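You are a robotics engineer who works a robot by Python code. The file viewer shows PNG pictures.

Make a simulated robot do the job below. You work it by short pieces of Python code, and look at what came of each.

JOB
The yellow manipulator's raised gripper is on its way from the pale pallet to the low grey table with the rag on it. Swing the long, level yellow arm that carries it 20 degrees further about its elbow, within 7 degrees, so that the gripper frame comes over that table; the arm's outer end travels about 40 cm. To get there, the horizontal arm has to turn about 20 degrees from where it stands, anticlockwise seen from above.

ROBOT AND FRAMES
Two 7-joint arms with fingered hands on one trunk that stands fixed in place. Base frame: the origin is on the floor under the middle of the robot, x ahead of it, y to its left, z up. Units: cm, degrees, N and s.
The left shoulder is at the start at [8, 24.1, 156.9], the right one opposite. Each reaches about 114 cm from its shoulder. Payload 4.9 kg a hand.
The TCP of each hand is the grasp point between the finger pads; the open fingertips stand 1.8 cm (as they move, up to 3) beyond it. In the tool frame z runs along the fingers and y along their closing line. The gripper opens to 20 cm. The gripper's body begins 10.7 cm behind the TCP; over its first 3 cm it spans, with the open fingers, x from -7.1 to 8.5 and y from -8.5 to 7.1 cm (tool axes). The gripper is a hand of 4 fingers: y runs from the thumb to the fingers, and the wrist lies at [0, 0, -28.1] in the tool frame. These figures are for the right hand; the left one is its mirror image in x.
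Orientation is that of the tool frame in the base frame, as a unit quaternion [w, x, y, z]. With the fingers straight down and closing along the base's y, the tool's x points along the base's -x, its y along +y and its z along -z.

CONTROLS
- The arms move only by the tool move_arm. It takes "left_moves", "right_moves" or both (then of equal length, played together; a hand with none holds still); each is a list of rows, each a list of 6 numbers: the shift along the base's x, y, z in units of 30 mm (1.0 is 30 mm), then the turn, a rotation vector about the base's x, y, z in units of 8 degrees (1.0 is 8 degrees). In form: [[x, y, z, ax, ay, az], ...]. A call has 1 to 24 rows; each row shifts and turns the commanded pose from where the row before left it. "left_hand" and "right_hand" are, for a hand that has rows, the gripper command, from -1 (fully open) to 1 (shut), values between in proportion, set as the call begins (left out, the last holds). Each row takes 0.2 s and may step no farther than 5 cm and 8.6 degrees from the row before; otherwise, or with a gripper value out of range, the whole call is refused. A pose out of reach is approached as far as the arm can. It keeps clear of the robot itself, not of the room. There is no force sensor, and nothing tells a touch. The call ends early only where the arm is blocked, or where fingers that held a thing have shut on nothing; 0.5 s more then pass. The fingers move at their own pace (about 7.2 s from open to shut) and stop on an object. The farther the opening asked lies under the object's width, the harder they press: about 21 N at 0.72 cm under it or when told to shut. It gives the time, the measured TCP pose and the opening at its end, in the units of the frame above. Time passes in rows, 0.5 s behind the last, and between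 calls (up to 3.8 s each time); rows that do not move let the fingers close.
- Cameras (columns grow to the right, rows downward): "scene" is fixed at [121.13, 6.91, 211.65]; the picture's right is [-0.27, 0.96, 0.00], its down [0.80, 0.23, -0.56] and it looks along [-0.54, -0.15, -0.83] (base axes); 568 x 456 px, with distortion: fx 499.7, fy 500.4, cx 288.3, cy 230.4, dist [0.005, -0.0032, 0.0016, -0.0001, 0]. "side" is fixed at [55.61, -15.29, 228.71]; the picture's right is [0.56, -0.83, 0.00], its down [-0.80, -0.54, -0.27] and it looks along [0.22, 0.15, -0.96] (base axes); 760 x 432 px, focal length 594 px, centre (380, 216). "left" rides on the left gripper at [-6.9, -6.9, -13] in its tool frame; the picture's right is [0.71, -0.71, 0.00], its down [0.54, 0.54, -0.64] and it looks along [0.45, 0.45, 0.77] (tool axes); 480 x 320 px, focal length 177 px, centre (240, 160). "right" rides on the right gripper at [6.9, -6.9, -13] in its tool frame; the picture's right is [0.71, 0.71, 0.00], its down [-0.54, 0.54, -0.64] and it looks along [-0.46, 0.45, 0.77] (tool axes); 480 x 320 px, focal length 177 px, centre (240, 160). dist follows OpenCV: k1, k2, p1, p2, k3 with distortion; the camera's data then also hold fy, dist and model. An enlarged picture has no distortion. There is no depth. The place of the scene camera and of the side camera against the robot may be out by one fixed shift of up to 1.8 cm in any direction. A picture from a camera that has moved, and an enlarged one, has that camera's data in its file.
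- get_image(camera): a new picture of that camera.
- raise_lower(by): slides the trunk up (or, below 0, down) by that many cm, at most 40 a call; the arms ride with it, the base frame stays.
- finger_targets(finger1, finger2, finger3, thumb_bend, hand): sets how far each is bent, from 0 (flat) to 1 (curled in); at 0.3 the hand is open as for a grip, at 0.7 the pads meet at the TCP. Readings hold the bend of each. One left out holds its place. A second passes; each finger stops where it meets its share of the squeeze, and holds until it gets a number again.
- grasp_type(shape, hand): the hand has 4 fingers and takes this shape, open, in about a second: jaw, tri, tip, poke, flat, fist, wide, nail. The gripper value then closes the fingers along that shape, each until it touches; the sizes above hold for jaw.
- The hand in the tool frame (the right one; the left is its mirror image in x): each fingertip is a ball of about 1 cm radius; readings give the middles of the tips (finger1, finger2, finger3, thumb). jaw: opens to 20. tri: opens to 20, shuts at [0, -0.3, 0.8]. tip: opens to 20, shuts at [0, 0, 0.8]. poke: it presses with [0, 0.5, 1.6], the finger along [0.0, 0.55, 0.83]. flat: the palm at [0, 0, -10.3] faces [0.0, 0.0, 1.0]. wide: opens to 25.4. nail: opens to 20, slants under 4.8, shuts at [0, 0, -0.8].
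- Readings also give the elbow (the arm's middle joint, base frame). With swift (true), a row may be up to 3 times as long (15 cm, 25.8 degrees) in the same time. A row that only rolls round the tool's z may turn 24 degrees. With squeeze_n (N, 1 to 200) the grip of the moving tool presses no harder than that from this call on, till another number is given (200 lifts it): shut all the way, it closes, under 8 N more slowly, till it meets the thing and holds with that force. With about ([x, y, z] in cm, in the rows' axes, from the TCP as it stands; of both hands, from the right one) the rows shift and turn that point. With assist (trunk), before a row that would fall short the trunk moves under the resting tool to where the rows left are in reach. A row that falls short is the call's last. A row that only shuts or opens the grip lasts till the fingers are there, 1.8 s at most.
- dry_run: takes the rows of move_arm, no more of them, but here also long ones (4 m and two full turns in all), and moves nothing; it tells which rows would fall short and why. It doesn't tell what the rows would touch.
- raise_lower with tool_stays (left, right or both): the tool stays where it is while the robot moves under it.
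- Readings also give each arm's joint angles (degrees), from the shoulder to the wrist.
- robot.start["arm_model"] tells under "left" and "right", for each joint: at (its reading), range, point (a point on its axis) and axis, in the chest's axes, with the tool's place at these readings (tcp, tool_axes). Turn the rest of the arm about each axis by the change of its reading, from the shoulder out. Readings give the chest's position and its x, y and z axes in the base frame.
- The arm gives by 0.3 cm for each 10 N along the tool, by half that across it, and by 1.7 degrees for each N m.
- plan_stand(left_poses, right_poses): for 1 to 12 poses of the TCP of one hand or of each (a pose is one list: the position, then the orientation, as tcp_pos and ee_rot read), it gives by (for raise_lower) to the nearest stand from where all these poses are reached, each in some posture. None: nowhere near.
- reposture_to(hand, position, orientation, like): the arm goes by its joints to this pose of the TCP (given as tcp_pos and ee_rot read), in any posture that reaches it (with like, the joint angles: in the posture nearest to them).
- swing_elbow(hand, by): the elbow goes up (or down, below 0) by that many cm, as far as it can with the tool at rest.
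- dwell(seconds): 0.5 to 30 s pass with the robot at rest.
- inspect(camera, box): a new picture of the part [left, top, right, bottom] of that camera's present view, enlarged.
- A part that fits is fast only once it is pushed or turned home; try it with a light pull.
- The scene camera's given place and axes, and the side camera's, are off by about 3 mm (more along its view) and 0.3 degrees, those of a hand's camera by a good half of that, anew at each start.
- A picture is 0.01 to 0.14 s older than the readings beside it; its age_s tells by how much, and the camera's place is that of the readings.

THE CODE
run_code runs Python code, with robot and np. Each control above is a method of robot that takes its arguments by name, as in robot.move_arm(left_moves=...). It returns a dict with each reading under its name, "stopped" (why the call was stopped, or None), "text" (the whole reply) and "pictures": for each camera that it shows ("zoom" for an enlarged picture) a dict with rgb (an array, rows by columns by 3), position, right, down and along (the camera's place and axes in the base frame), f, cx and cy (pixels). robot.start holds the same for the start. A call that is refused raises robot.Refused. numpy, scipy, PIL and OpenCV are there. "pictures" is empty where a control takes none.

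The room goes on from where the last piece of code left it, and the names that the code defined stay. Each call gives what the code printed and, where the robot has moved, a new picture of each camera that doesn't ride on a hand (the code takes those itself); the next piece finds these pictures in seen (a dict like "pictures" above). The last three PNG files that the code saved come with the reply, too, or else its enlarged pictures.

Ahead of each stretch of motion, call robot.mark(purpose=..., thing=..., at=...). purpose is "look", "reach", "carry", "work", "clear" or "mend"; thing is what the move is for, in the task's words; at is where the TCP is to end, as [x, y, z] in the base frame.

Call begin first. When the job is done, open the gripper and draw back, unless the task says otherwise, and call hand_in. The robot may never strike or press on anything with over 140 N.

Request:
begin()

```text
The code runs in /workdir/runs/start0.
clock: 0.0
left_tcp_pos: [72.61, 25.28, 143.34]
left_ee_rot: [-0.001, 0.0, 1.0, -0.001]
left_finger_gap: 19.97
left_shape: jaw
left_bend: [0.3, 0.3, 0.3, 0.3]
left_fingertips: [[-10.99, 0.05, 0.79], [-0.02, 11.03, 0.79], [10.94, -0.01, 0.8], [-0.08, -10.96, 0.84]]
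left_joint angles: [44.5, 93.5, -74.5, 92.2, -85.9, 105.2, -41.2]
left_elbow: [42.56, 52.37, 160.84]
right_tcp_pos: [40.52, -63.15, 137.46]
right_ee_rot: [-0.001, 0.001, 1.0, 0.0]
right_finger_gap: 20.0
right_shape: jaw
right_bend: [0.3, 0.3, 0.3, 0.3]
right_fingertips: [[10.92, 0.0, 0.77], [0.06, 10.84, 0.76], [-10.87, 0.05, 0.8], [0.03, -11.03, 0.75]]
right_joint angles: [-6.2, 100.7, 85.2, 118.6, 78.5, 89.2, -22.8]
right_elbow: [51.82, -23.6, 165.33]
trunk travel left (down, up): [-58.7, 25.3]
chest position: [0.79, 0.01, 156.79]
chest axes: [[1.0, -0.0002, -0.005], [0.0002, 1.0, 0.0], [0.005, 0.0, 1.0]]
at 0 s; pictures: scene, side
```

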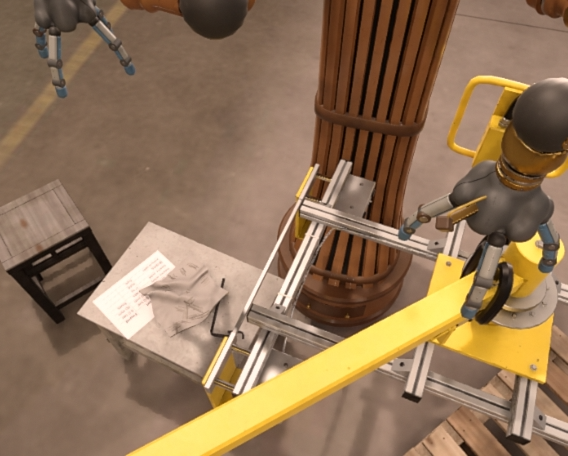

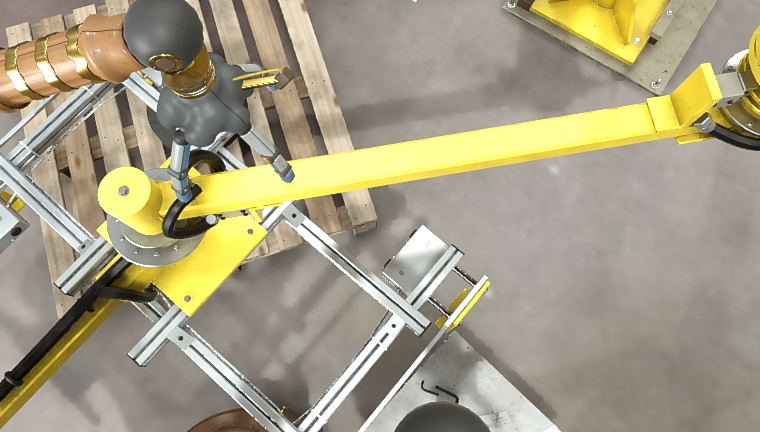

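```python
from PIL import Image
import json
print(robot.start.keys())
print(robot.start["arm_model"])
P={}
for c in ["scene","side","left","right"]:
    r=robot.get_image(camera=c)
    P[c]=r["pictures"][c]
    p=P[c]
    print(c,{k:(v if k!='rgb' else v.shape) for k,v in p.items()})
for c in ["left","right"]:
    im=Image.fromarray(P[c]['rgb']); im.resize((im.width*2,im.height*2),Image.LANCZOS).save(f"{c}0.png")
im=Image.fromarray(P['side']['rgb']); im.resize((im.width*2,im.height*2),Image.LANCZOS).save("side0.png")
```

```text
dict_keys(['stopped', 'text', 'clock', 'left_tcp_pos', 'left_ee_rot', 'left_finger_gap', 'left_shape', 'left_bend', 'left_fingertips', 'left_joint angles', 'left_elbow', 'right_tcp_pos', 'right_ee_rot', 'right_finger_gap', 'right_shape', 'right_bend', 'right_fingertips', 'right_joint angles', 'right_elbow', 'trunk travel left (down, up)', 'chest position', 'chest axes', 'pictures', 'arm_model'])
{'left': {'at': [44.47, 93.49, -74.53, 92.23, -85.93, 105.17, -41.2], 'range': [[-107.0, 107.0], [-66.0, 124.0], [-147.0, 147.0], [2.0, 147.0], [-164.0, 164.0], [-115.0, 115.0], [-172.0, 172.0]], 'point': [[7.16, 24.09, 11.08], [7.21, 24.09, 0.05], [16.77, 33.47, 0.92], [41.8, 52.46, 4.05], [53.22, 45.66, 7.89], [71.02, 25.28, 15.38], [71.08, 25.29, 8.38]], 'axis': [[-0.005, 0.0, 1.0], [0.7005, -0.7136, 0.0035], [-0.712, -0.6992, -0.0645], [0.2335, -0.1492, -0.9608], [-0.6341, 0.7258, -0.2668], [0.7519, 0.6593, 0.0065], [-0.0084, -0.0003, 1.0]], 'slides': [False, False, False, False, False, False, False], 'tcp': [71.26, 25.29, -12.69], 'tool_axes': [[-1.0, -0.0007, -0.0084], [-0.0007, 1.0, 0.0003], [0.0084, 0.0003, -1.0]]}, 'right': {'at': [-6.15, 100.69, 85.15, 118.61, 78.53, 89.18, -22.82], 'range': [[-107.0, 107.0], [-66.0, 124.0], [-147.0, 147.0], [2.0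, 147.0], [-164.0, 164.0], [-115.0, 115.0], [-172.0, 172.0]], 'point': [[7.16, -24.1, 11.08], [7.21, -24.1, 0.05], [20.31, -22.69, 2.61], [51.24, -23.5, 8.91], [49.85, -37.26, 9.53], [38.96, -63.13, 9.03], [39.03, -63.13, 2.03]], 'axis': [[0.005, 0.0, -1.0], [0.1071, -0.9942, 0.0005], [0.976, 0.1053, 0.1904], [0.1977, -0.0642, -0.9781], [-0.3877, -0.9216, -0.0179], [0.9217, -0.3879, 0.0084], [0.0091, -0.0001, -1.0]], 'slides': [False, False, False, False, False, False, False], 'tcp': [39.22, -63.13, -19.04], 'tool_axes': [[-1.0, 0.0, -0.0091], [0.0, 1.0, -0.0001], [0.0091, -0.0001, -1.0]]}}
scene {'position': array([121.13,   6.91, 211.65]), 'right': array([-0.2711,  0.9625,  0.    ]), 'down': array([ 0.8001,  0.2254, -0.5559]), 'along': array([-0.535 , -0.1507, -0.8313]), 'f': 499.7, 'cx': 288.3, 'cy': 230.4, 'fy': 500.4, 'dist': array([ 0.005 , -0.0032,  0.0016, -0.0001,  0.    ]), 'model': 'radial', 'age_s': 0.022, 'rgb': (456, 568, 3)}
side {'position': array([ 55.61, -15.29, 228.71]), 'right': array([ 0.5566, -0.8308,  0.    ]), 'down': array([-0.8005, -0.5363, -0.2677]), 'along': array([ 0.2224,  0.149 , -0.9635]), 'f': 593.5, 'cx': 380.0, 'cy': 216.0, 'age_s': 0.026, 'rgb': (432, 760, 3)}
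left {'position': array([ 79.65,  18.32, 156.39]), 'right': array([-0.7064, -0.7078,  0.0013]), 'down': array([-0.5405,  0.5407,  0.6446]), 'along': array([-0.4569,  0.4547, -0.7645]), 'f': 177.4, 'cx': 240.0, 'cy': 160.0, 'age_s': 0.046, 'rgb': (320, 480, 3)}
right {'position': array([ 33.78, -69.87, 150.32]), 'right': array([-7.071e-01,  7.072e-01,  7.000e-04]), 'down': array([0.5421, 0.5414, 0.6426]), 'along': array([ 0.454 ,  0.4547, -0.7662]), 'f': 177.4, 'cx': 240.0, 'cy': 160.0, 'age_s': 0.032, 'rgb': (320, 480, 3)}
at 0 s; pictures: left0.png, right0.png, side0.png
```

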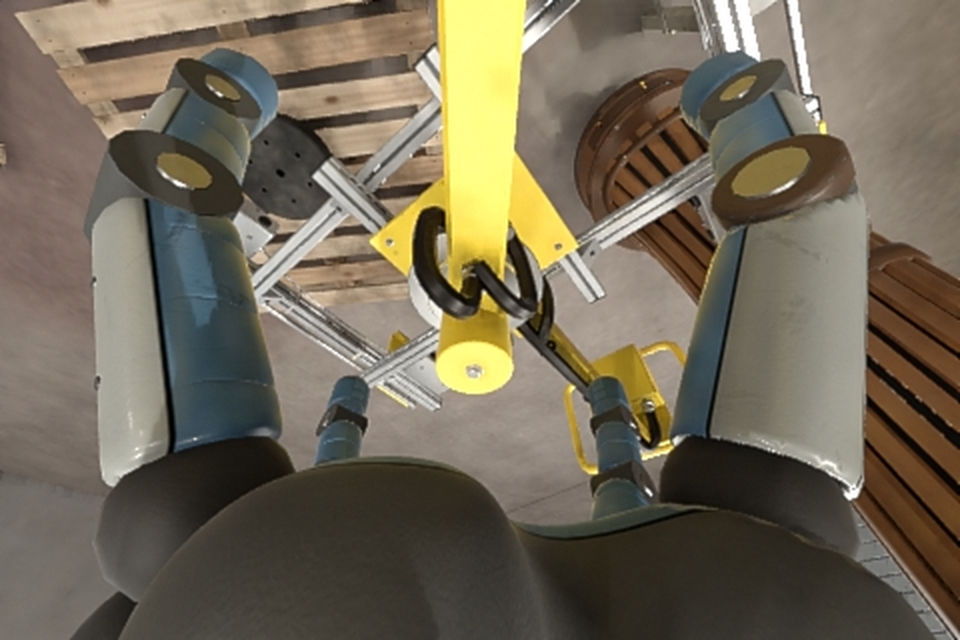

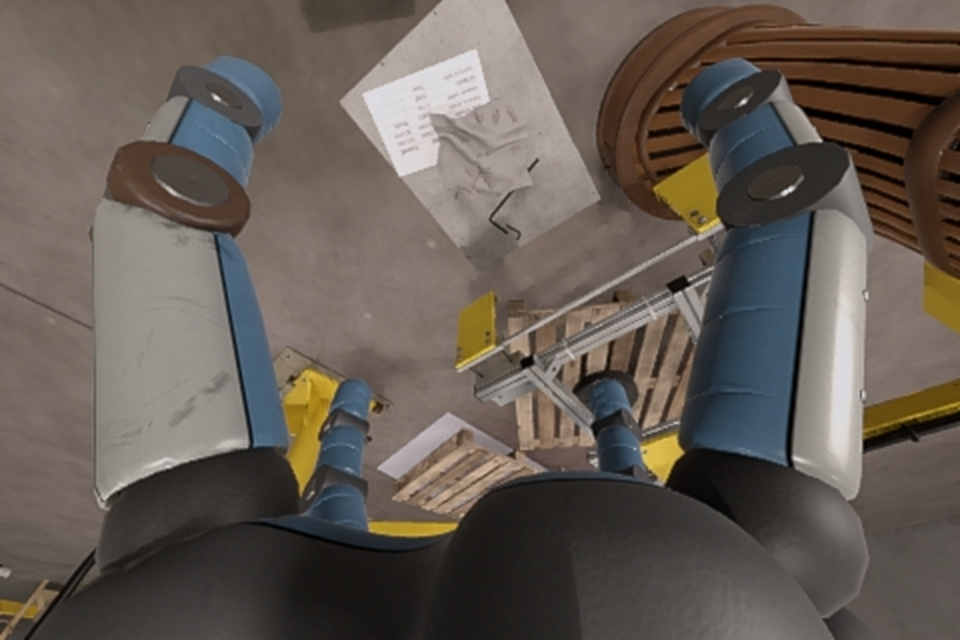

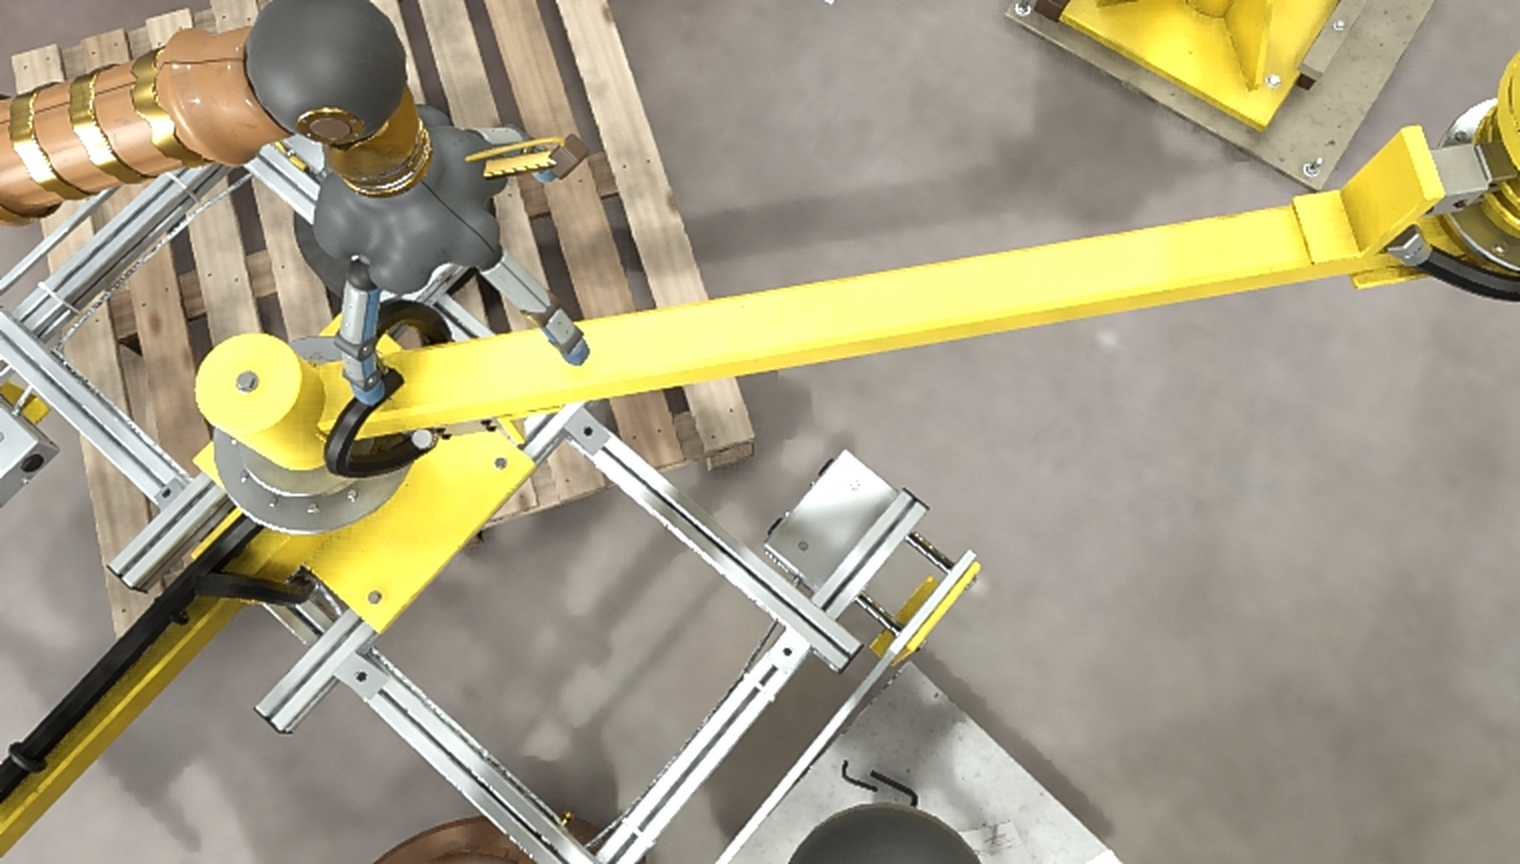

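```python
im=Image.fromarray(P['scene']['rgb']); im.resize((im.width*2,im.height*2),Image.LANCZOS).save("scene0.png")
Z={}
def zoom(name,cam,box):
    r=robot.inspect(camera=cam,box=box)
    p=r['pictures']['zoom']; Z[name]=p
    print(name,{k:(v if k!='rgb' else v.shape) for k,v in p.items()})
    Image.fromarray(p['rgb']).save(name+".png")
zoom('z_elbow','side',[600,0,760,160])
zoom('z_hub','side',[70,130,270,330])
```

```text
z_elbow {'position': array([ 55.61, -15.29, 228.71]), 'right': array([ 0.5566, -0.8308,  0.    ]), 'down': array([-0.8005, -0.5363, -0.2677]), 'along': array([ 0.2224,  0.149 , -0.9635]), 'f': 1602.3, 'cx': -266.0, 'cy': 583.2, 'age_s': 0.026, 'rgb': (432, 760, 3)}
z_hub {'position': array([ 55.61, -15.29, 228.71]), 'right': array([ 0.5566, -0.8308,  0.    ]), 'down': array([-0.8005, -0.5363, -0.2677]), 'along': array([ 0.2224,  0.149 , -0.9635]), 'f': 1281.9, 'cx': 820.8, 'cy': 185.8, 'age_s': 0.026, 'rgb': (432, 760, 3)}
at 0 s; pictures: scene0.png, z_elbow.png, z_hub.png
```

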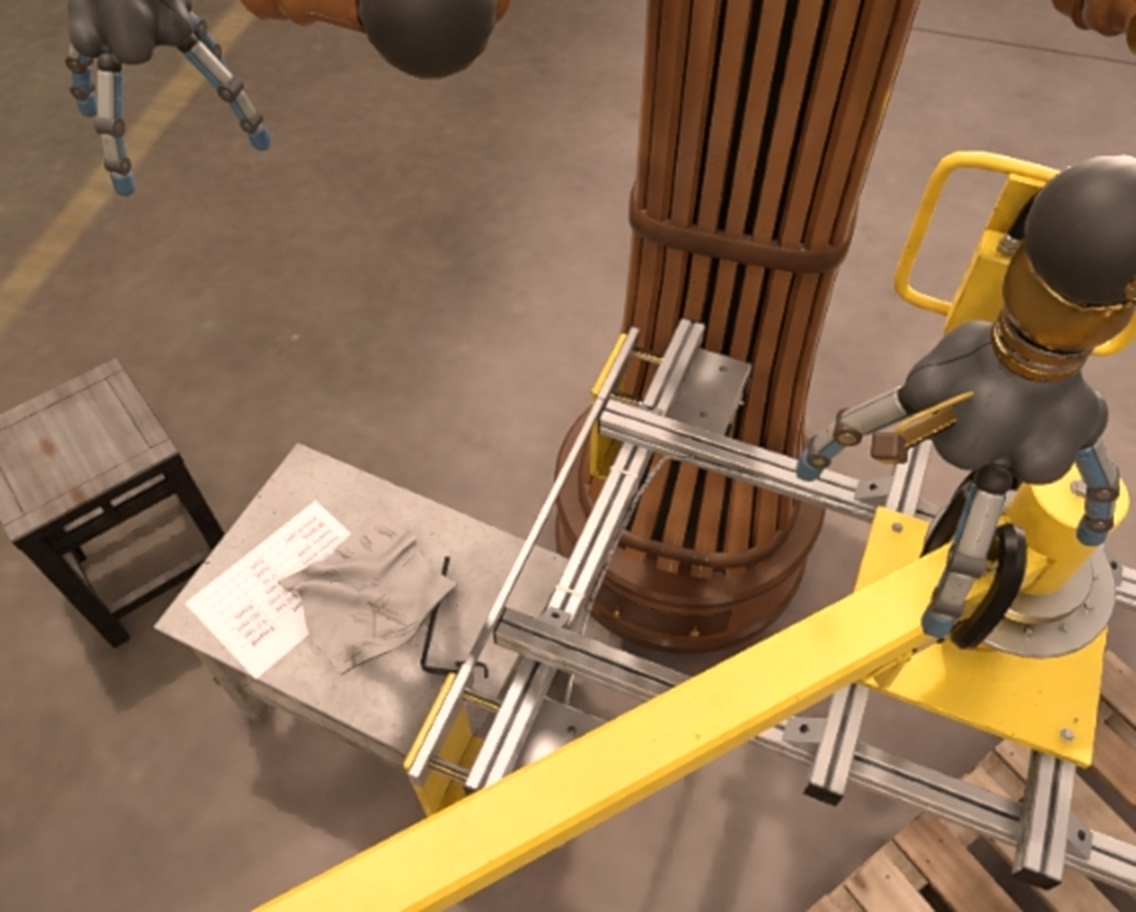

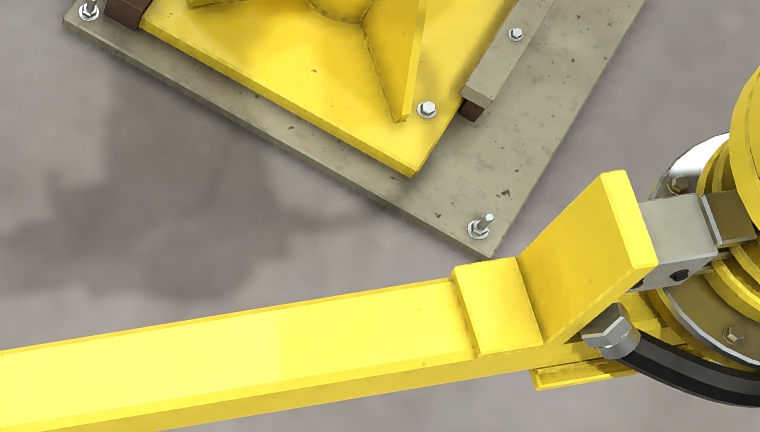

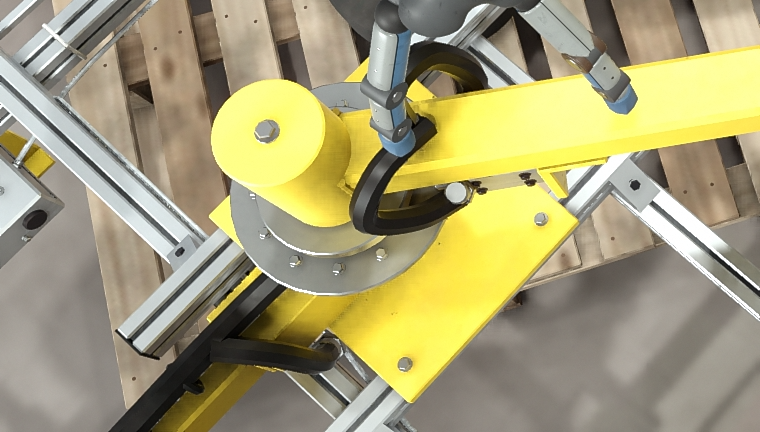

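```python
import cv2
def ray(p,u,v):
    if 'dist' in p:
        K=np.array([[p['f'],0,p['cx']],[0,p.get('fy',p['f']),p['cy']],[0,0,1]])
        x,y=cv2.undistortPoints(np.array([[[u,v]]],float),K,np.array(p['dist']))[0,0]
    else:
        x=(u-p['cx'])/p['f']; y=(v-p['cy'])/p['f']
    d=np.array(p['right'])*x+np.array(p['down'])*y+np.array(p['along'])
    return np.array(p['position'],float),d/np.linalg.norm(d)
def tri(*rs):
    A=np.zeros((3,3));b=np.zeros(3)
    for o,d in rs:
        M=np.eye(3)-np.outer(d,d);A+=M;b+=M@o
    x=np.linalg.solve(A,b)
    return x,[round(float(np.linalg.norm(np.cross(x-o,d))),2) for o,d in rs]
def atz(p,u,v,z):
    o,d=ray(p,u,v);return o+d*(z-o[2])/d[2]
def proj(p,X):
    d=np.array(X,float)-p['position'];z=d@p['along']
    return np.array([p['cx']+p['f']*(d@p['right'])/z,p['cy']+p.get('fy',p['f'])*(d@p['down'])/z])
np.set_printoptions(precision=2,suppress=True)
print('hub',tri(ray(Z['z_hub'],266,131),ray(P['scene'],539,244),ray(P['left'],237,186)))
print('b1',tri(ray(Z['z_hub'],541,219),ray(P['scene'],533.5,367.5),ray(P['left'],194.5,121.5)))
print('b2',tri(ray(Z['z_hub'],405,364),ray(P['scene'],448.5,263.5),ray(P['left'],280,123)))
zoom('z_arm','side',[250,100,450,230])
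zoom('z_armS','scene',[250,270,480,440])
zoom('z_armL','left',[180,0,300,120])
```

```text
hub (array([ 57.49,  40.56, 128.55]), [0.23, 0.5, 0.58])
b1 (array([ 70.27,  39.9 , 105.5 ]), [14.85, 8.4, 6.68])
b2 (array([46.52, 29.88, 97.57]), [0.09, 0.34, 0.42])
z_arm {'position': array([ 55.61, -15.29, 228.71]), 'right': array([ 0.56, -0.83,  0.  ]), 'down': array([-0.8 , -0.54, -0.27]), 'along': array([ 0.22,  0.15, -0.96]), 'f': 1972.1, 'cx': 479.7, 'cy': 385.5, 'age_s': 0.026, 'rgb': (432, 760, 3)}
z_armS {'position': array([121.13,   6.91, 211.65]), 'right': array([-0.27,  0.96,  0.  ]), 'down': array([ 0.8 ,  0.23, -0.56]), 'along': array([-0.54, -0.15, -0.83]), 'f': 1235.0, 'cx': 94.6, 'cy': -80.1, 'age_s': 0.022, 'rgb': (453, 568, 3)}
z_armL {'position': array([ 79.65,  18.32, 156.39]), 'right': array([-0.71, -0.71,  0.  ]), 'down': array([-0.54,  0.54,  0.64]), 'along': array([-0.46,  0.45, -0.76]), 'f': 473.0, 'cx': 240.0, 'cy': 426.7, 'age_s': 0.046, 'rgb': (320, 480, 3)}
at 0 s; pictures: z_arm.png, z_armS.png, z_armL.png
```

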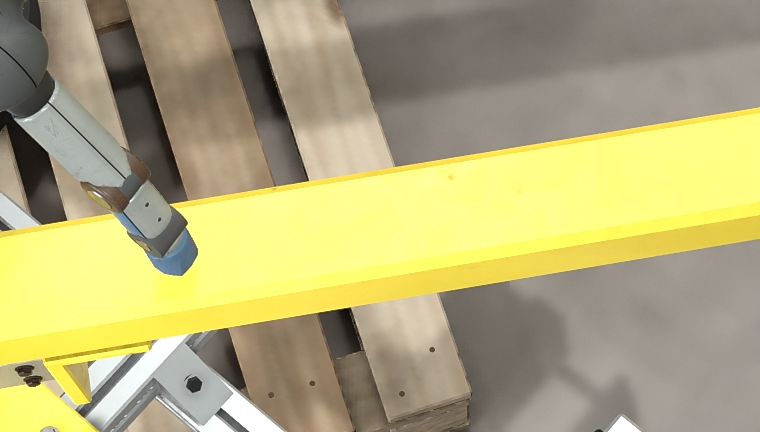

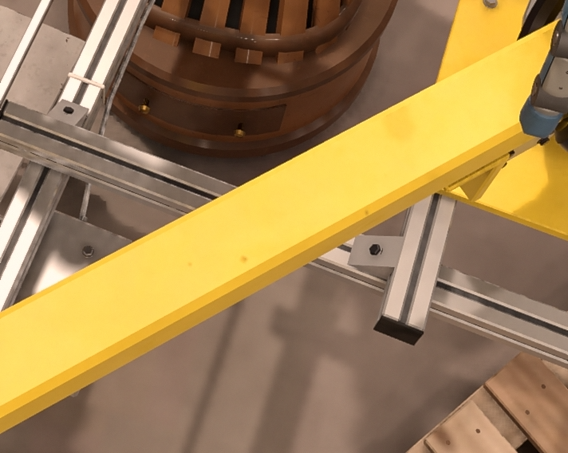

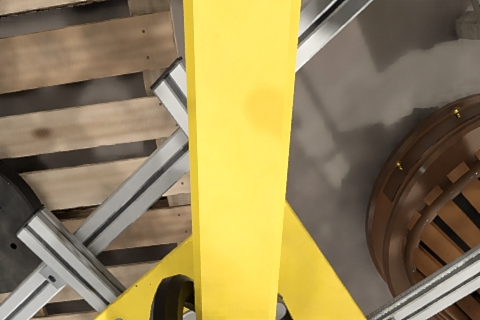

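```python
print('spot',tri(ray(Z['z_arm'],451,177),ray(Z['z_armS'],244,259)))
print('spot2',tri(ray(Z['z_arm'],519,190),ray(Z['z_armS'],190,264)))
print('bracket',tri(ray(Z['z_arm'],194,384),ray(Z['z_armS'],375,249)))
for z in [119,120,121,122,123]:
    print(z)
    for nm,cam,pts in [('side far','z_arm',[(0,231),(760,107)]),('side far top','z_arm',[(0,236),(760,113)]),('side near top','z_arm',[(0,329),(760,203)]),('side near chamfer','z_arm',[(0,341),(760,214)]),('side near bot','z_arm',[(0,365),(760,239)]),
                       ('scene near','z_armS',[(0,311),(520,39)]),('scene far top','z_armS',[(0,403),(520,121)]),('scene far bot','z_armS',[(0,432),(440,191)]),
                       ('left far','z_armL',[(182,0),(194,280)]),('left near','z_armL',[(301,0),(278,280)])]:
        a,b=[atz(Z[cam],u,v,z) for u,v in pts]
        d=(b-a)[:2]; d/=np.linalg.norm(d)
        if d[0]<0:d=-d
        n=np.array([-d[1],d[0]])
        print('  ',nm,a,b,round(np.degrees(np.arctan2(d[1],d[0])),2),round((a[:2]-np.array([80,18]))@n,2))
```

```text
spot (array([ 89.57,   9.43, 122.47]), [0.02, 0.02])
spot2 (array([ 91.05,   5.71, 122.59]), [0.02, 0.02])
bracket (array([75.4 , 22.18, 94.83]), [0.02, 0.02])
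119
   side far [ 73.04  30.47 119.  ] [104.74  -2.65 119.  ] -46.25 3.59
   side far top [ 72.79  30.28 119.  ] [104.41  -2.85 119.  ] -46.34 3.26
   side near top [ 68.23  26.77 119.  ] [ 99.51  -5.88 119.  ] -46.23 -2.43
   side near chamfer [ 67.65  26.33 119.  ] [ 98.91  -6.24 119.  ] -46.17 -3.14
   side near bot [ 66.5   25.44 119.  ] [ 97.58  -7.06 119.  ] -46.28 -4.62
   scene near [ 97.14  -7.17 119.  ] [ 63.42  28.12 119.  ] -46.3 -5.0
   scene far top [103.35  -5.13 119.  ] [ 71.07  28.77 119.  ] -46.4 0.96
   scene far bot [105.21  -4.52 119.  ] [ 78.84  23.23 119.  ] -46.46 2.76
   left far [ 82.91  19.81 119.  ] [ 71.1   32.11 119.  ] -46.17 3.35
   left near [ 77.97  14.87 119.  ] [ 66.23  27.24 119.  ] -46.52 -3.63
120
   side far [ 72.88  30.05 120.  ] [104.29  -2.77 120.  ] -46.25 3.19
   side far top [ 72.63  29.86 120.  ] [103.97  -2.97 120.  ] -46.34 2.86
   side near top [ 68.11  26.39 120.  ] [ 99.11  -5.96 120.  ] -46.23 -2.78
   side near chamfer [ 67.54  25.95 120.  ] [ 98.52  -6.32 120.  ] -46.17 -3.48
   side near bot [ 66.4   25.07 120.  ] [ 97.2   -7.14 120.  ] -46.28 -4.95
   scene near [ 97.4   -7.01 120.  ] [ 64.04  27.89 120.  ] -46.3 -4.71
   scene far top [103.54  -5.   120.  ] [ 71.61  28.54 120.  ] -46.4 1.19
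   scene far bot [105.38  -4.39 120.  ] [ 79.29  23.06 120.  ] -46.46 2.97
   left far [ 82.82  19.77 120.  ] [ 71.33  31.74 120.  ] -46.17 3.26
   left near [ 78.02  14.96 120.  ] [ 66.59  27.   120.  ] -46.52 -3.53
121
   side far [ 72.72  29.63 121.  ] [103.85  -2.88 121.  ] -46.25 2.79
   side far top [ 72.48  29.45 121.  ] [103.52  -3.08 121.  ] -46.34 2.46
   side near top [ 68.  26. 121.] [ 98.71  -6.05 121.  ] -46.23 -3.13
   side near chamfer [ 67.43  25.57 121.  ] [ 98.13  -6.41 121.  ] -46.17 -3.83
   side near bot [ 66.3  24.7 121. ] [ 96.81  -7.21 121.  ] -46.28 -5.27
   scene near [ 97.66  -6.86 121.  ] [ 64.66  27.66 121.  ] -46.3 -4.41
   scene far top [103.73  -4.87 121.  ] [ 72.15  28.3  121.  ] -46.4 1.42
   scene far bot [105.55  -4.27 121.  ] [ 79.75  22.88 121.  ] -46.46 3.18
   left far [ 82.73  19.73 121.  ] [ 71.56  31.38 121.  ] -46.17 3.17
   left near [ 78.06  15.05 121.  ] [ 66.95  26.77 121.  ] -46.52 -3.44
122
   side far [ 72.56  29.22 122.  ] [103.4  -3.  122. ] -46.25 2.38
   side far top [ 72.32  29.03 122.  ] [103.08  -3.19 122.  ] -46.34 2.06
   side near top [ 67.88  25.62 122.  ] [ 98.31  -6.13 122.  ] -46.23 -3.48
   side near chamfer [ 67.32  25.19 122.  ] [ 97.73  -6.49 122.  ] -46.17 -4.17
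   side near bot [ 66.2   24.33 122.  ] [ 96.43  -7.29 122.  ] -46.28 -5.6
   scene near [ 97.91  -6.71 122.  ] [ 65.29  27.43 122.  ] -46.3 -4.12
   scene far top [103.93  -4.74 122.  ] [ 72.69  28.07 122.  ] -46.4 1.65
   scene far bot [105.72  -4.15 122.  ] [ 80.21  22.71 122.  ] -46.46 3.39
   left far [ 82.65  19.69 122.  ] [ 71.79  31.01 122.  ] -46.17 3.08
   left near [ 78.11  15.14 122.  ] [ 67.31  26.53 122.  ] -46.52 -3.34
123
   side far [ 72.4  28.8 123. ] [102.95  -3.11 123.  ] -46.25 1.98
   side far top [ 72.16  28.61 123.  ] [102.63  -3.31 123.  ] -46.34 1.66
   side near top [ 67.77  25.24 123.  ] [ 97.91  -6.22 123.  ] -46.23 -3.83
   side near chamfer [ 67.21  24.81 123.  ] [ 97.34  -6.57 123.  ] -46.17 -4.51
   side near bot [ 66.1   23.95 123.  ] [ 96.05  -7.36 123.  ] -46.28 -5.93
   scene near [ 98.17  -6.56 123.  ] [ 65.91  27.2  123.  ] -46.3 -3.83
   scene far top [104.12  -4.61 123.  ] [ 73.23  27.83 123.  ] -46.4 1.88
   scene far bot [105.9   -4.02 123.  ] [ 80.66  22.53 123.  ] -46.46 3.6
   left far [ 82.56  19.65 123.  ] [ 72.01  30.64 123.  ] -46.17 2.99
   left near [ 78.15  15.23 123.  ] [ 67.67  26.29 123.  ] -46.52 -3.24
at 0 s; pictures: none, as the robot has not moved
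```

```python
zoom('z_hS','scene',[420,50,568,200])
zoom('z_hL','left',[255,145,365,255])
zoom('z_hR','right',[400,100,480,240])
```

```text
z_hS {'position': array([121.13,   6.91, 211.65]), 'right': array([-0.27,  0.96,  0.  ]), 'down': array([ 0.8 ,  0.23, -0.56]), 'along': array([-0.54, -0.15, -0.83]), 'f': 1509.1, 'cx': -308.4, 'cy': 544.8, 'age_s': 0.022, 'rgb': (453, 568, 3)}
z_hL {'position': array([ 79.65,  18.32, 156.39]), 'right': array([-0.71, -0.71,  0.  ]), 'down': array([-0.54,  0.54,  0.64]), 'along': array([-0.46,  0.45, -0.76]), 'f': 516.0, 'cx': 36.4, 'cy': 43.6, 'age_s': 0.046, 'rgb': (320, 480, 3)}
z_hR {'position': array([ 33.78, -69.87, 150.32]), 'right': array([-0.71,  0.71,  0.  ]), 'down': array([0.54, 0.54, 0.64]), 'along': array([ 0.45,  0.45, -0.77]), 'f': 405.4, 'cx': -68.6, 'cy': 137.1, 'age_s': 0.032, 'rgb': (320, 480, 3)}
at 0 s; pictures: z_hS.png, z_hL.png, z_hR.png
```

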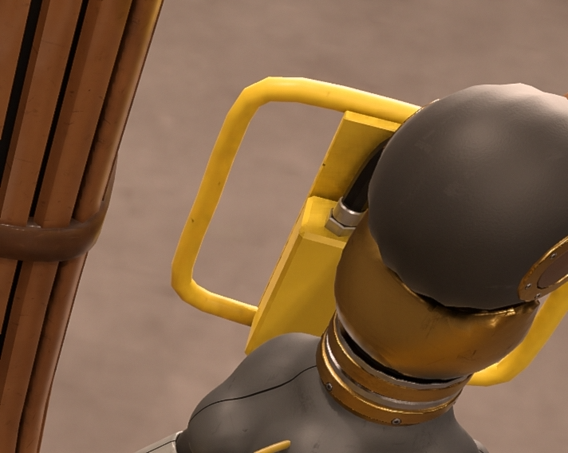

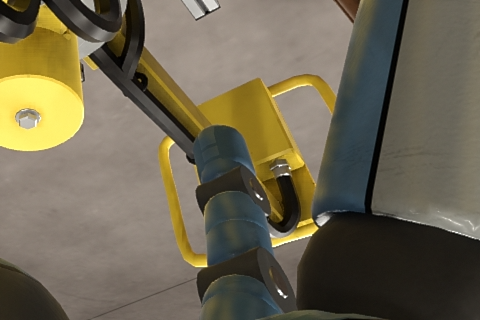

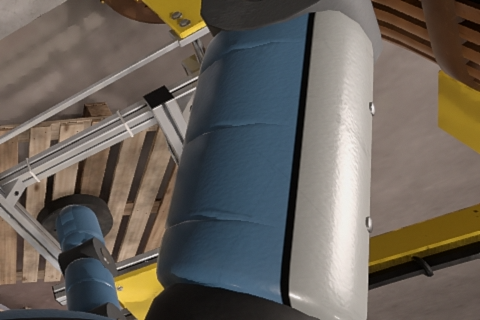

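```python
print('gland',tri(ray(Z['z_hS'],343,218),ray(Z['z_hL'],280,168)))
print('handle lower corner',tri(ray(Z['z_hS'],184,288),ray(Z['z_hL'],316,81)))
print('box corner top',tri(ray(Z['z_hS'],302,235),ray(Z['z_hL'],293,146)))
print('box corner low',tri(ray(Z['z_hS'],246,352),ray(Z['z_hL'],260,78)))
print('box corner low R',tri(ray(Z['z_hS'],246,352),ray(Z['z_hR'],439,127)))
print('box corner low R',tri(ray(Z['z_hS'],246,352),ray(Z['z_hR'],439,70)))
# frame corners
for nm,uv in [('beam end near trunk',(345,162)),('cyl block corner',(375,182)),('rail end',(317,165)),('rail other end',(208,386))]:
    print(nm,[atz(P['scene'],*uv,z) for z in (85,90,95)])
for nm,uv in [('left stuff',(0,160)),('left cyl',(28,225)),('beam end',(457,247)),('rail end',(487,276))]:
    print(nm,[atz(P['side'],*uv,z) for z in (85,90,95)])
print('rail end',tri(ray(P['side'],487,276),ray(P['scene'],208,386)))
# table
print('table c',tri(ray(P['scene'],77.5,313.5),ray(P['right'],170,51)))
print('table c2',tri(ray(P['side'],455,331),ray(P['right'],239,135)))
for uv in [(77.5,313.5),(149,222)]: print(atz(P['scene'],*uv,50))
print(atz(P['right'],299.5,100,50))
zoom('z_base','scene',[250,60,470,340])
```

```text
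gland (array([-15.62,  43.49,  93.62]), [0.77, 0.77])
handle lower corner (array([-19.54,  30.42,  75.34]), [0.38, 0.38])
box corner top (array([-16.23,  39.94,  89.82]), [0.36, 0.36])
box corner low (array([-15.46,  39.71,  70.63]), [0.51, 0.51])
box corner low R (array([-0.97, 35.79, 87.2 ]), [1.09, 1.09])
box corner low R (array([-11.26,  38.19,  75.02]), [0.02, 0.02])
beam end near trunk [array([ 7.9 , -5.21, 85.  ]), array([12.37, -4.73, 90.  ]), array([16.84, -4.25, 95.  ])]
cyl block corner [array([13.7 ,  6.02, 85.  ]), array([17.94,  6.05, 90.  ]), array([22.18,  6.09, 95.  ])]
rail end [array([ 11.74, -13.94,  85.  ]), array([ 16.06, -13.11,  90.  ]), array([ 20.38, -12.29,  95.  ])]
rail other end [array([ 90.44, -22.76,  85.  ]), array([ 91.65, -21.59,  90.  ]), array([ 92.86, -20.42,  95.  ])]
left stuff [array([46.66, 96.76, 85.  ]), array([46.97, 92.86, 90.  ]), array([47.28, 88.96, 95.  ])]
left cyl [array([37.81, 78.82, 85.  ]), array([38.43, 75.54, 90.  ]), array([39.05, 72.27, 95.  ])]
beam end [array([ 92.78, -13.35,  85.  ]), array([ 91.48, -13.42,  90.  ]), array([ 90.19, -13.48,  95.  ])]
rail end [array([ 90.69, -23.27,  85.  ]), array([ 89.47, -22.99,  90.  ]), array([ 88.25, -22.71,  95.  ])]
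rail end (array([ 90.56, -23.  ,  85.14]), [0.28, 0.28])
table c (array([ 69.59, -84.41,  47.76]), [0.8, 0.8])
table c2 (array([ 79.58, -25.64,  48.56]), [0.52, 0.52])
[ 70.64 -83.92  50.  ]
[ 28.1  -76.23  50.  ]
[ 37.2  -17.96  50.  ]
z_base {'position': array([121.13,   6.91, 211.65]), 'right': array([-0.27,  0.96,  0.  ]), 'down': array([ 0.8 ,  0.23, -0.56]), 'along': array([-0.54, -0.15, -0.83]), 'f': 809.7, 'cx': 167.7, 'cy': 275.9, 'age_s': 0.022, 'rgb': (453, 568, 3)}
at 0 s; pictures: z_base.png
```

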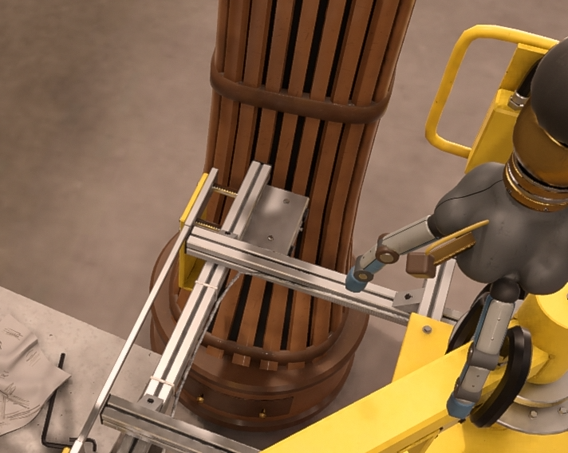

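```python
zoom('z_tR','right',[280,0,480,150])
zoom('z_tL','left',[270,10,480,220])
zoom('z_fR','right',[215,70,375,220])
for n in ['z_tR','z_tL','z_fR']:
    im=Image.fromarray(Z[n]['rgb']); im.resize((im.width*2,im.height*2),Image.LANCZOS).save(n+".png")
```

```text
z_tR {'position': array([ 33.78, -69.87, 150.32]), 'right': array([-0.71,  0.71,  0.  ]), 'down': array([0.54, 0.54, 0.64]), 'along': array([ 0.45,  0.45, -0.77]), 'f': 378.4, 'cx': -32.0, 'cy': 341.3, 'age_s': 0.032, 'rgb': (320, 480, 3)}
z_tL {'position': array([ 79.65,  18.32, 156.39]), 'right': array([-0.71, -0.71,  0.  ]), 'down': array([-0.54,  0.54,  0.64]), 'along': array([-0.46,  0.45, -0.76]), 'f': 270.3, 'cx': 114.3, 'cy': 228.6, 'age_s': 0.046, 'rgb': (320, 480, 3)}
z_fR {'position': array([ 33.78, -69.87, 150.32]), 'right': array([-0.71,  0.71,  0.  ]), 'down': array([0.54, 0.54, 0.64]), 'along': array([ 0.45,  0.45, -0.77]), 'f': 378.4, 'cx': 122.7, 'cy': 192.0, 'age_s': 0.032, 'rgb': (320, 480, 3)}
at 0 s; pictures: z_tR.png, z_tL.png, z_fR.png
```

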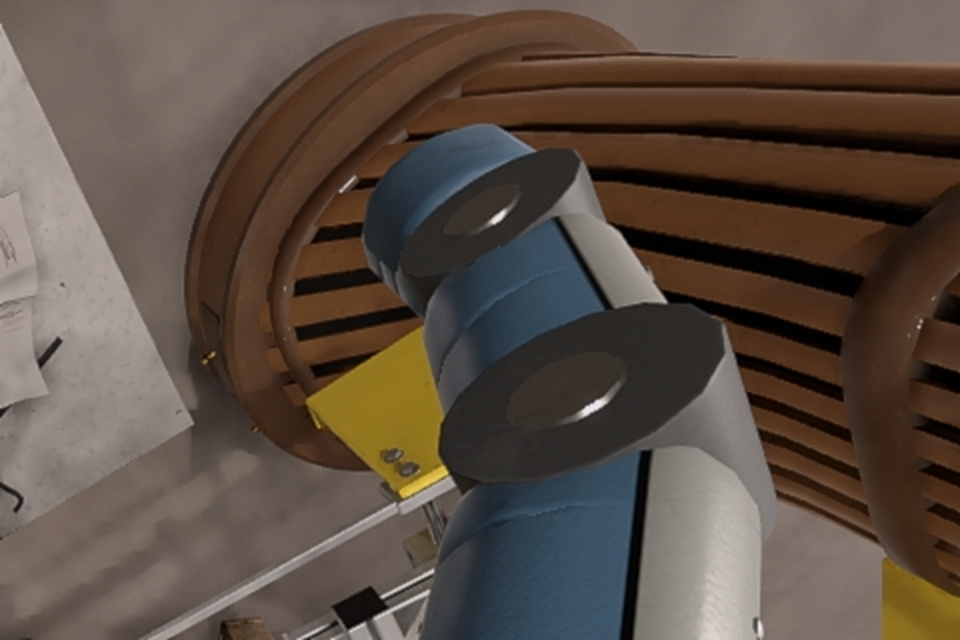

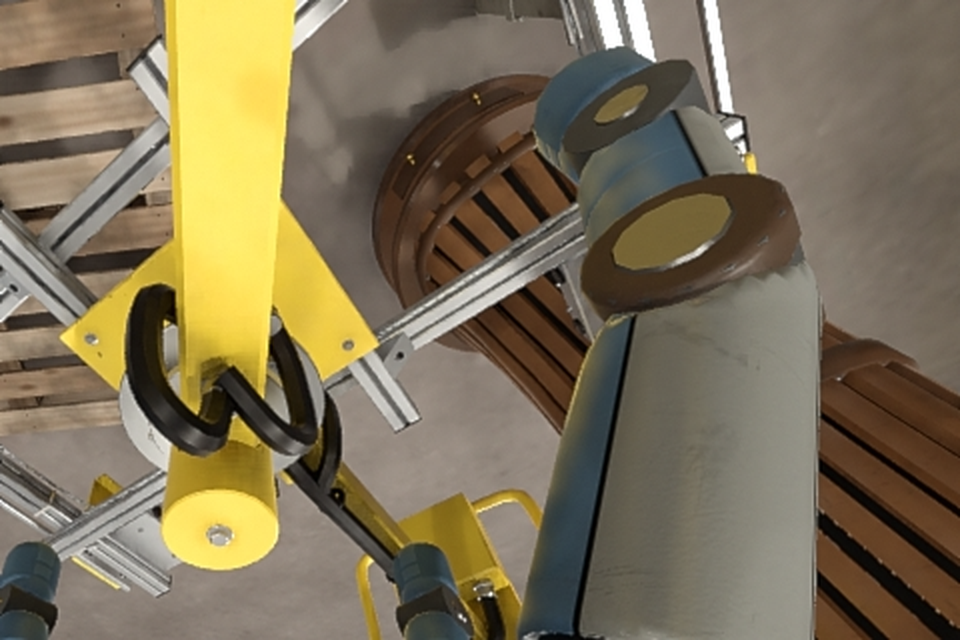

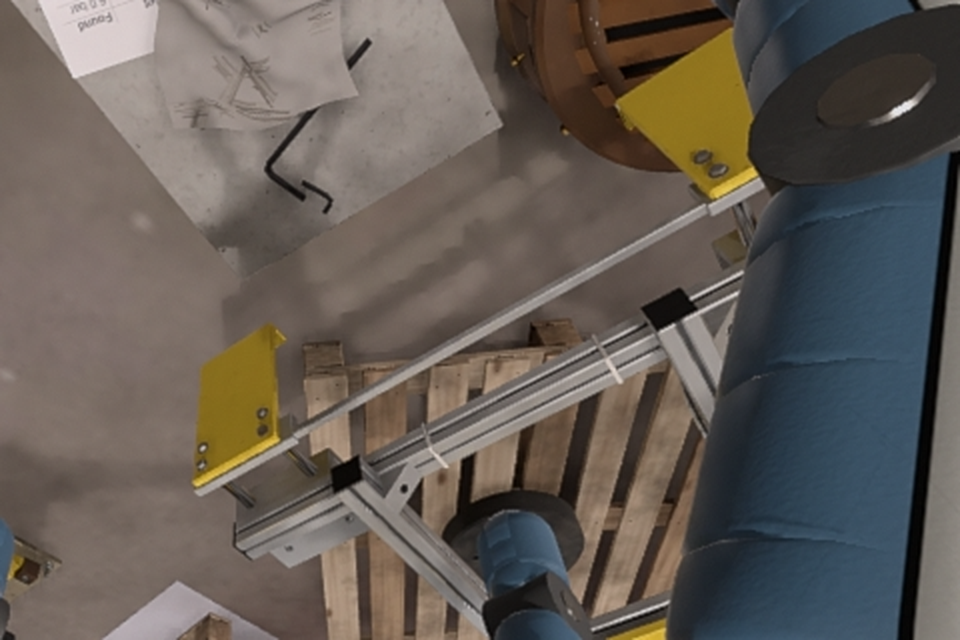

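```python
def sil(p,a,b,z):
    o,d1=ray(p,*a);_,d2=ray(p,*b);n=np.cross(d1,d2)
    c=n@o-n[2]*z; k=np.linalg.norm(n[:2]); n2=n[:2]/k;c/=k
    if c<0:n2=-n2;c=-c
    return n2,c
h=lambda *a:(a[0]/2,a[1]/2)
S=[('scL',P['scene'],h(637,180),h(625,330)),('scR',P['scene'],h(845,255),h(824,360)),('rU',Z['z_tR'],h(760,58),h(960,62)),('rD',Z['z_tR'],h(778,500),h(880,545)),('lL',Z['z_tL'],h(480,350),h(560,433)),('lR',Z['z_tL'],h(825,325),h(960,395))]
for z in (70,80,90,100):
    print(z,[(nm,)+tuple(np.round(np.r_[sil(p,a,b,z)],2)) for nm,p,a,b in S])
print('brass1',tri(ray(Z['z_armS'],146,108),ray(Z['z_tR'],104,179),ray(Z['z_tL'],238,49)))
print('brass2',tri(ray(Z['z_armS'],240,132),ray(Z['z_tR'],128,214.5),ray(Z['z_tL'],205,80)))
print('beam end near',tri(ray(Z['z_fR'],334,155),ray(Z['z_base'],188,240)))
print('beam end far',tri(ray(Z['z_fR'],173,237),ray(Z['z_base'],102,410)))
print('tie',tri(ray(Z['z_fR'],305,182),ray(Z['z_base'],207,286)))
print('b1',tri(ray(P['scene'],533.5,367.5),ray(P['left'],194.5,121.5)))
print('short beam end',tri(ray(P['side'],136,360),ray(Z['z_tL'],203,213)))
```

```text
70 [('scL', np.float64(0.19), np.float64(-0.98), np.float64(17.57)), ('scR', np.float64(0.01), np.float64(1.0), np.float64(18.72)), ('rU', np.float64(-0.72), np.float64(-0.7), np.float64(24.79)), ('rD', np.float64(0.9), np.float64(0.43), np.float64(5.57)), ('lL', np.float64(-0.07), np.float64(1.0), np.float64(19.0)), ('lR', np.float64(0.39), np.float64(-0.92), np.float64(13.28))]
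80 [('scL', np.float64(0.19), np.float64(-0.98), np.float64(17.44)), ('scR', np.float64(0.01), np.float64(1.0), np.float64(17.98)), ('rU', np.float64(-0.72), np.float64(-0.7), np.float64(24.74)), ('rD', np.float64(0.9), np.float64(0.43), np.float64(4.95)), ('lL', np.float64(-0.07), np.float64(1.0), np.float64(18.23)), ('lR', np.float64(0.39), np.float64(-0.92), np.float64(13.42))]
90 [('scL', np.float64(0.19), np.float64(-0.98), np.float64(17.31)), ('scR', np.float64(0.01), np.float64(1.0), np.float64(17.23)), ('rU', np.float64(-0.72), np.float64(-0.7), np.float64(24.69)), ('rD', np.float64(0.9), np.float64(0.43), np.float64(4.33)), ('lL', np.float64(-0.07), np.float64(1.0), np.float64(17.45)), ('lR', np.float64(0.39), np.float64(-0.92), np.float64(13.56))]
100 [('scL', np.float64(0.19), np.float64(-0.98), np.float64(17.18)), ('scR', np.float64(0.01), np.float64(1.0), np.float64(16.49)), ('rU', np.float64(-0.72), np.float64(-0.7), np.float64(24.64)), ('rD', np.float64(0.9), np.float64(0.43), np.float64(3.71)), ('lL', np.float64(-0.07), np.float64(1.0), np.float64(16.68)), ('lR', np.float64(0.39), np.float64(-0.92), np.float64(13.7))]
brass1 (array([29.99, -8.82, 15.93]), [0.71, 0.59, 0.22])
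brass2 (array([30.29,  7.85, 16.59]), [0.77, 0.27, 0.51])
beam end near (array([ 34.5 , -13.34,  91.16]), [0.38, 0.38])
beam end far (array([ 70.8 , -17.66,  90.91]), [0.73, 0.73])
tie (array([41.72, -7.94, 88.15]), [0.11, 0.11])
b1 (array([69.85, 50.58, 99.79]), [0.2, 0.2])
short beam end (array([29.3 , 32.38, 94.66]), [0.66, 0.66])
at 0 s; pictures: none, as the robot has not moved
```

```python
print('clip',tri(ray(P['side'],13,378),ray(Z['z_hL'],140,80),ray(Z['z_hR'],422,265)))
zoom('z_beam','side',[0,260,180,432])
zoom('z_el2','side',[680,20,760,160])
zoom('z_hubS','scene',[440,220,568,390])
for n in ['z_beam','z_el2','z_hubS']:
    im=Image.fromarray(Z[n]['rgb']); im.resize((im.width*2,im.height*2),Image.LANCZOS).save(n+".png")
```

```text
clip (array([17.31, 49.77, 99.17]), [4.15, 8.73, 5.87])
z_beam {'position': array([ 55.61, -15.29, 228.71]), 'right': array([ 0.56, -0.83,  0.  ]), 'down': array([-0.8 , -0.54, -0.27]), 'along': array([ 0.22,  0.15, -0.96]), 'f': 1490.5, 'cx': 954.4, 'cy': -110.5, 'age_s': 0.026, 'rgb': (432, 760, 3)}
z_el2 {'position': array([ 55.61, -15.29, 228.71]), 'right': array([ 0.56, -0.83,  0.  ]), 'down': array([-0.8 , -0.54, -0.27]), 'along': array([ 0.22,  0.15, -0.96]), 'f': 1831.2, 'cx': -412.6, 'cy': 604.8, 'age_s': 0.026, 'rgb': (432, 760, 3)}
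z_hubS {'position': array([121.13,   6.91, 211.65]), 'right': array([-0.27,  0.96,  0.  ]), 'down': array([ 0.8 ,  0.23, -0.56]), 'along': array([-0.54, -0.15, -0.83]), 'f': 1335.7, 'cx': -207.7, 'cy': 28.2, 'age_s': 0.022, 'rgb': (453, 568, 3)}
at 0 s; pictures: z_beam.png, z_el2.png, z_hubS.png
```

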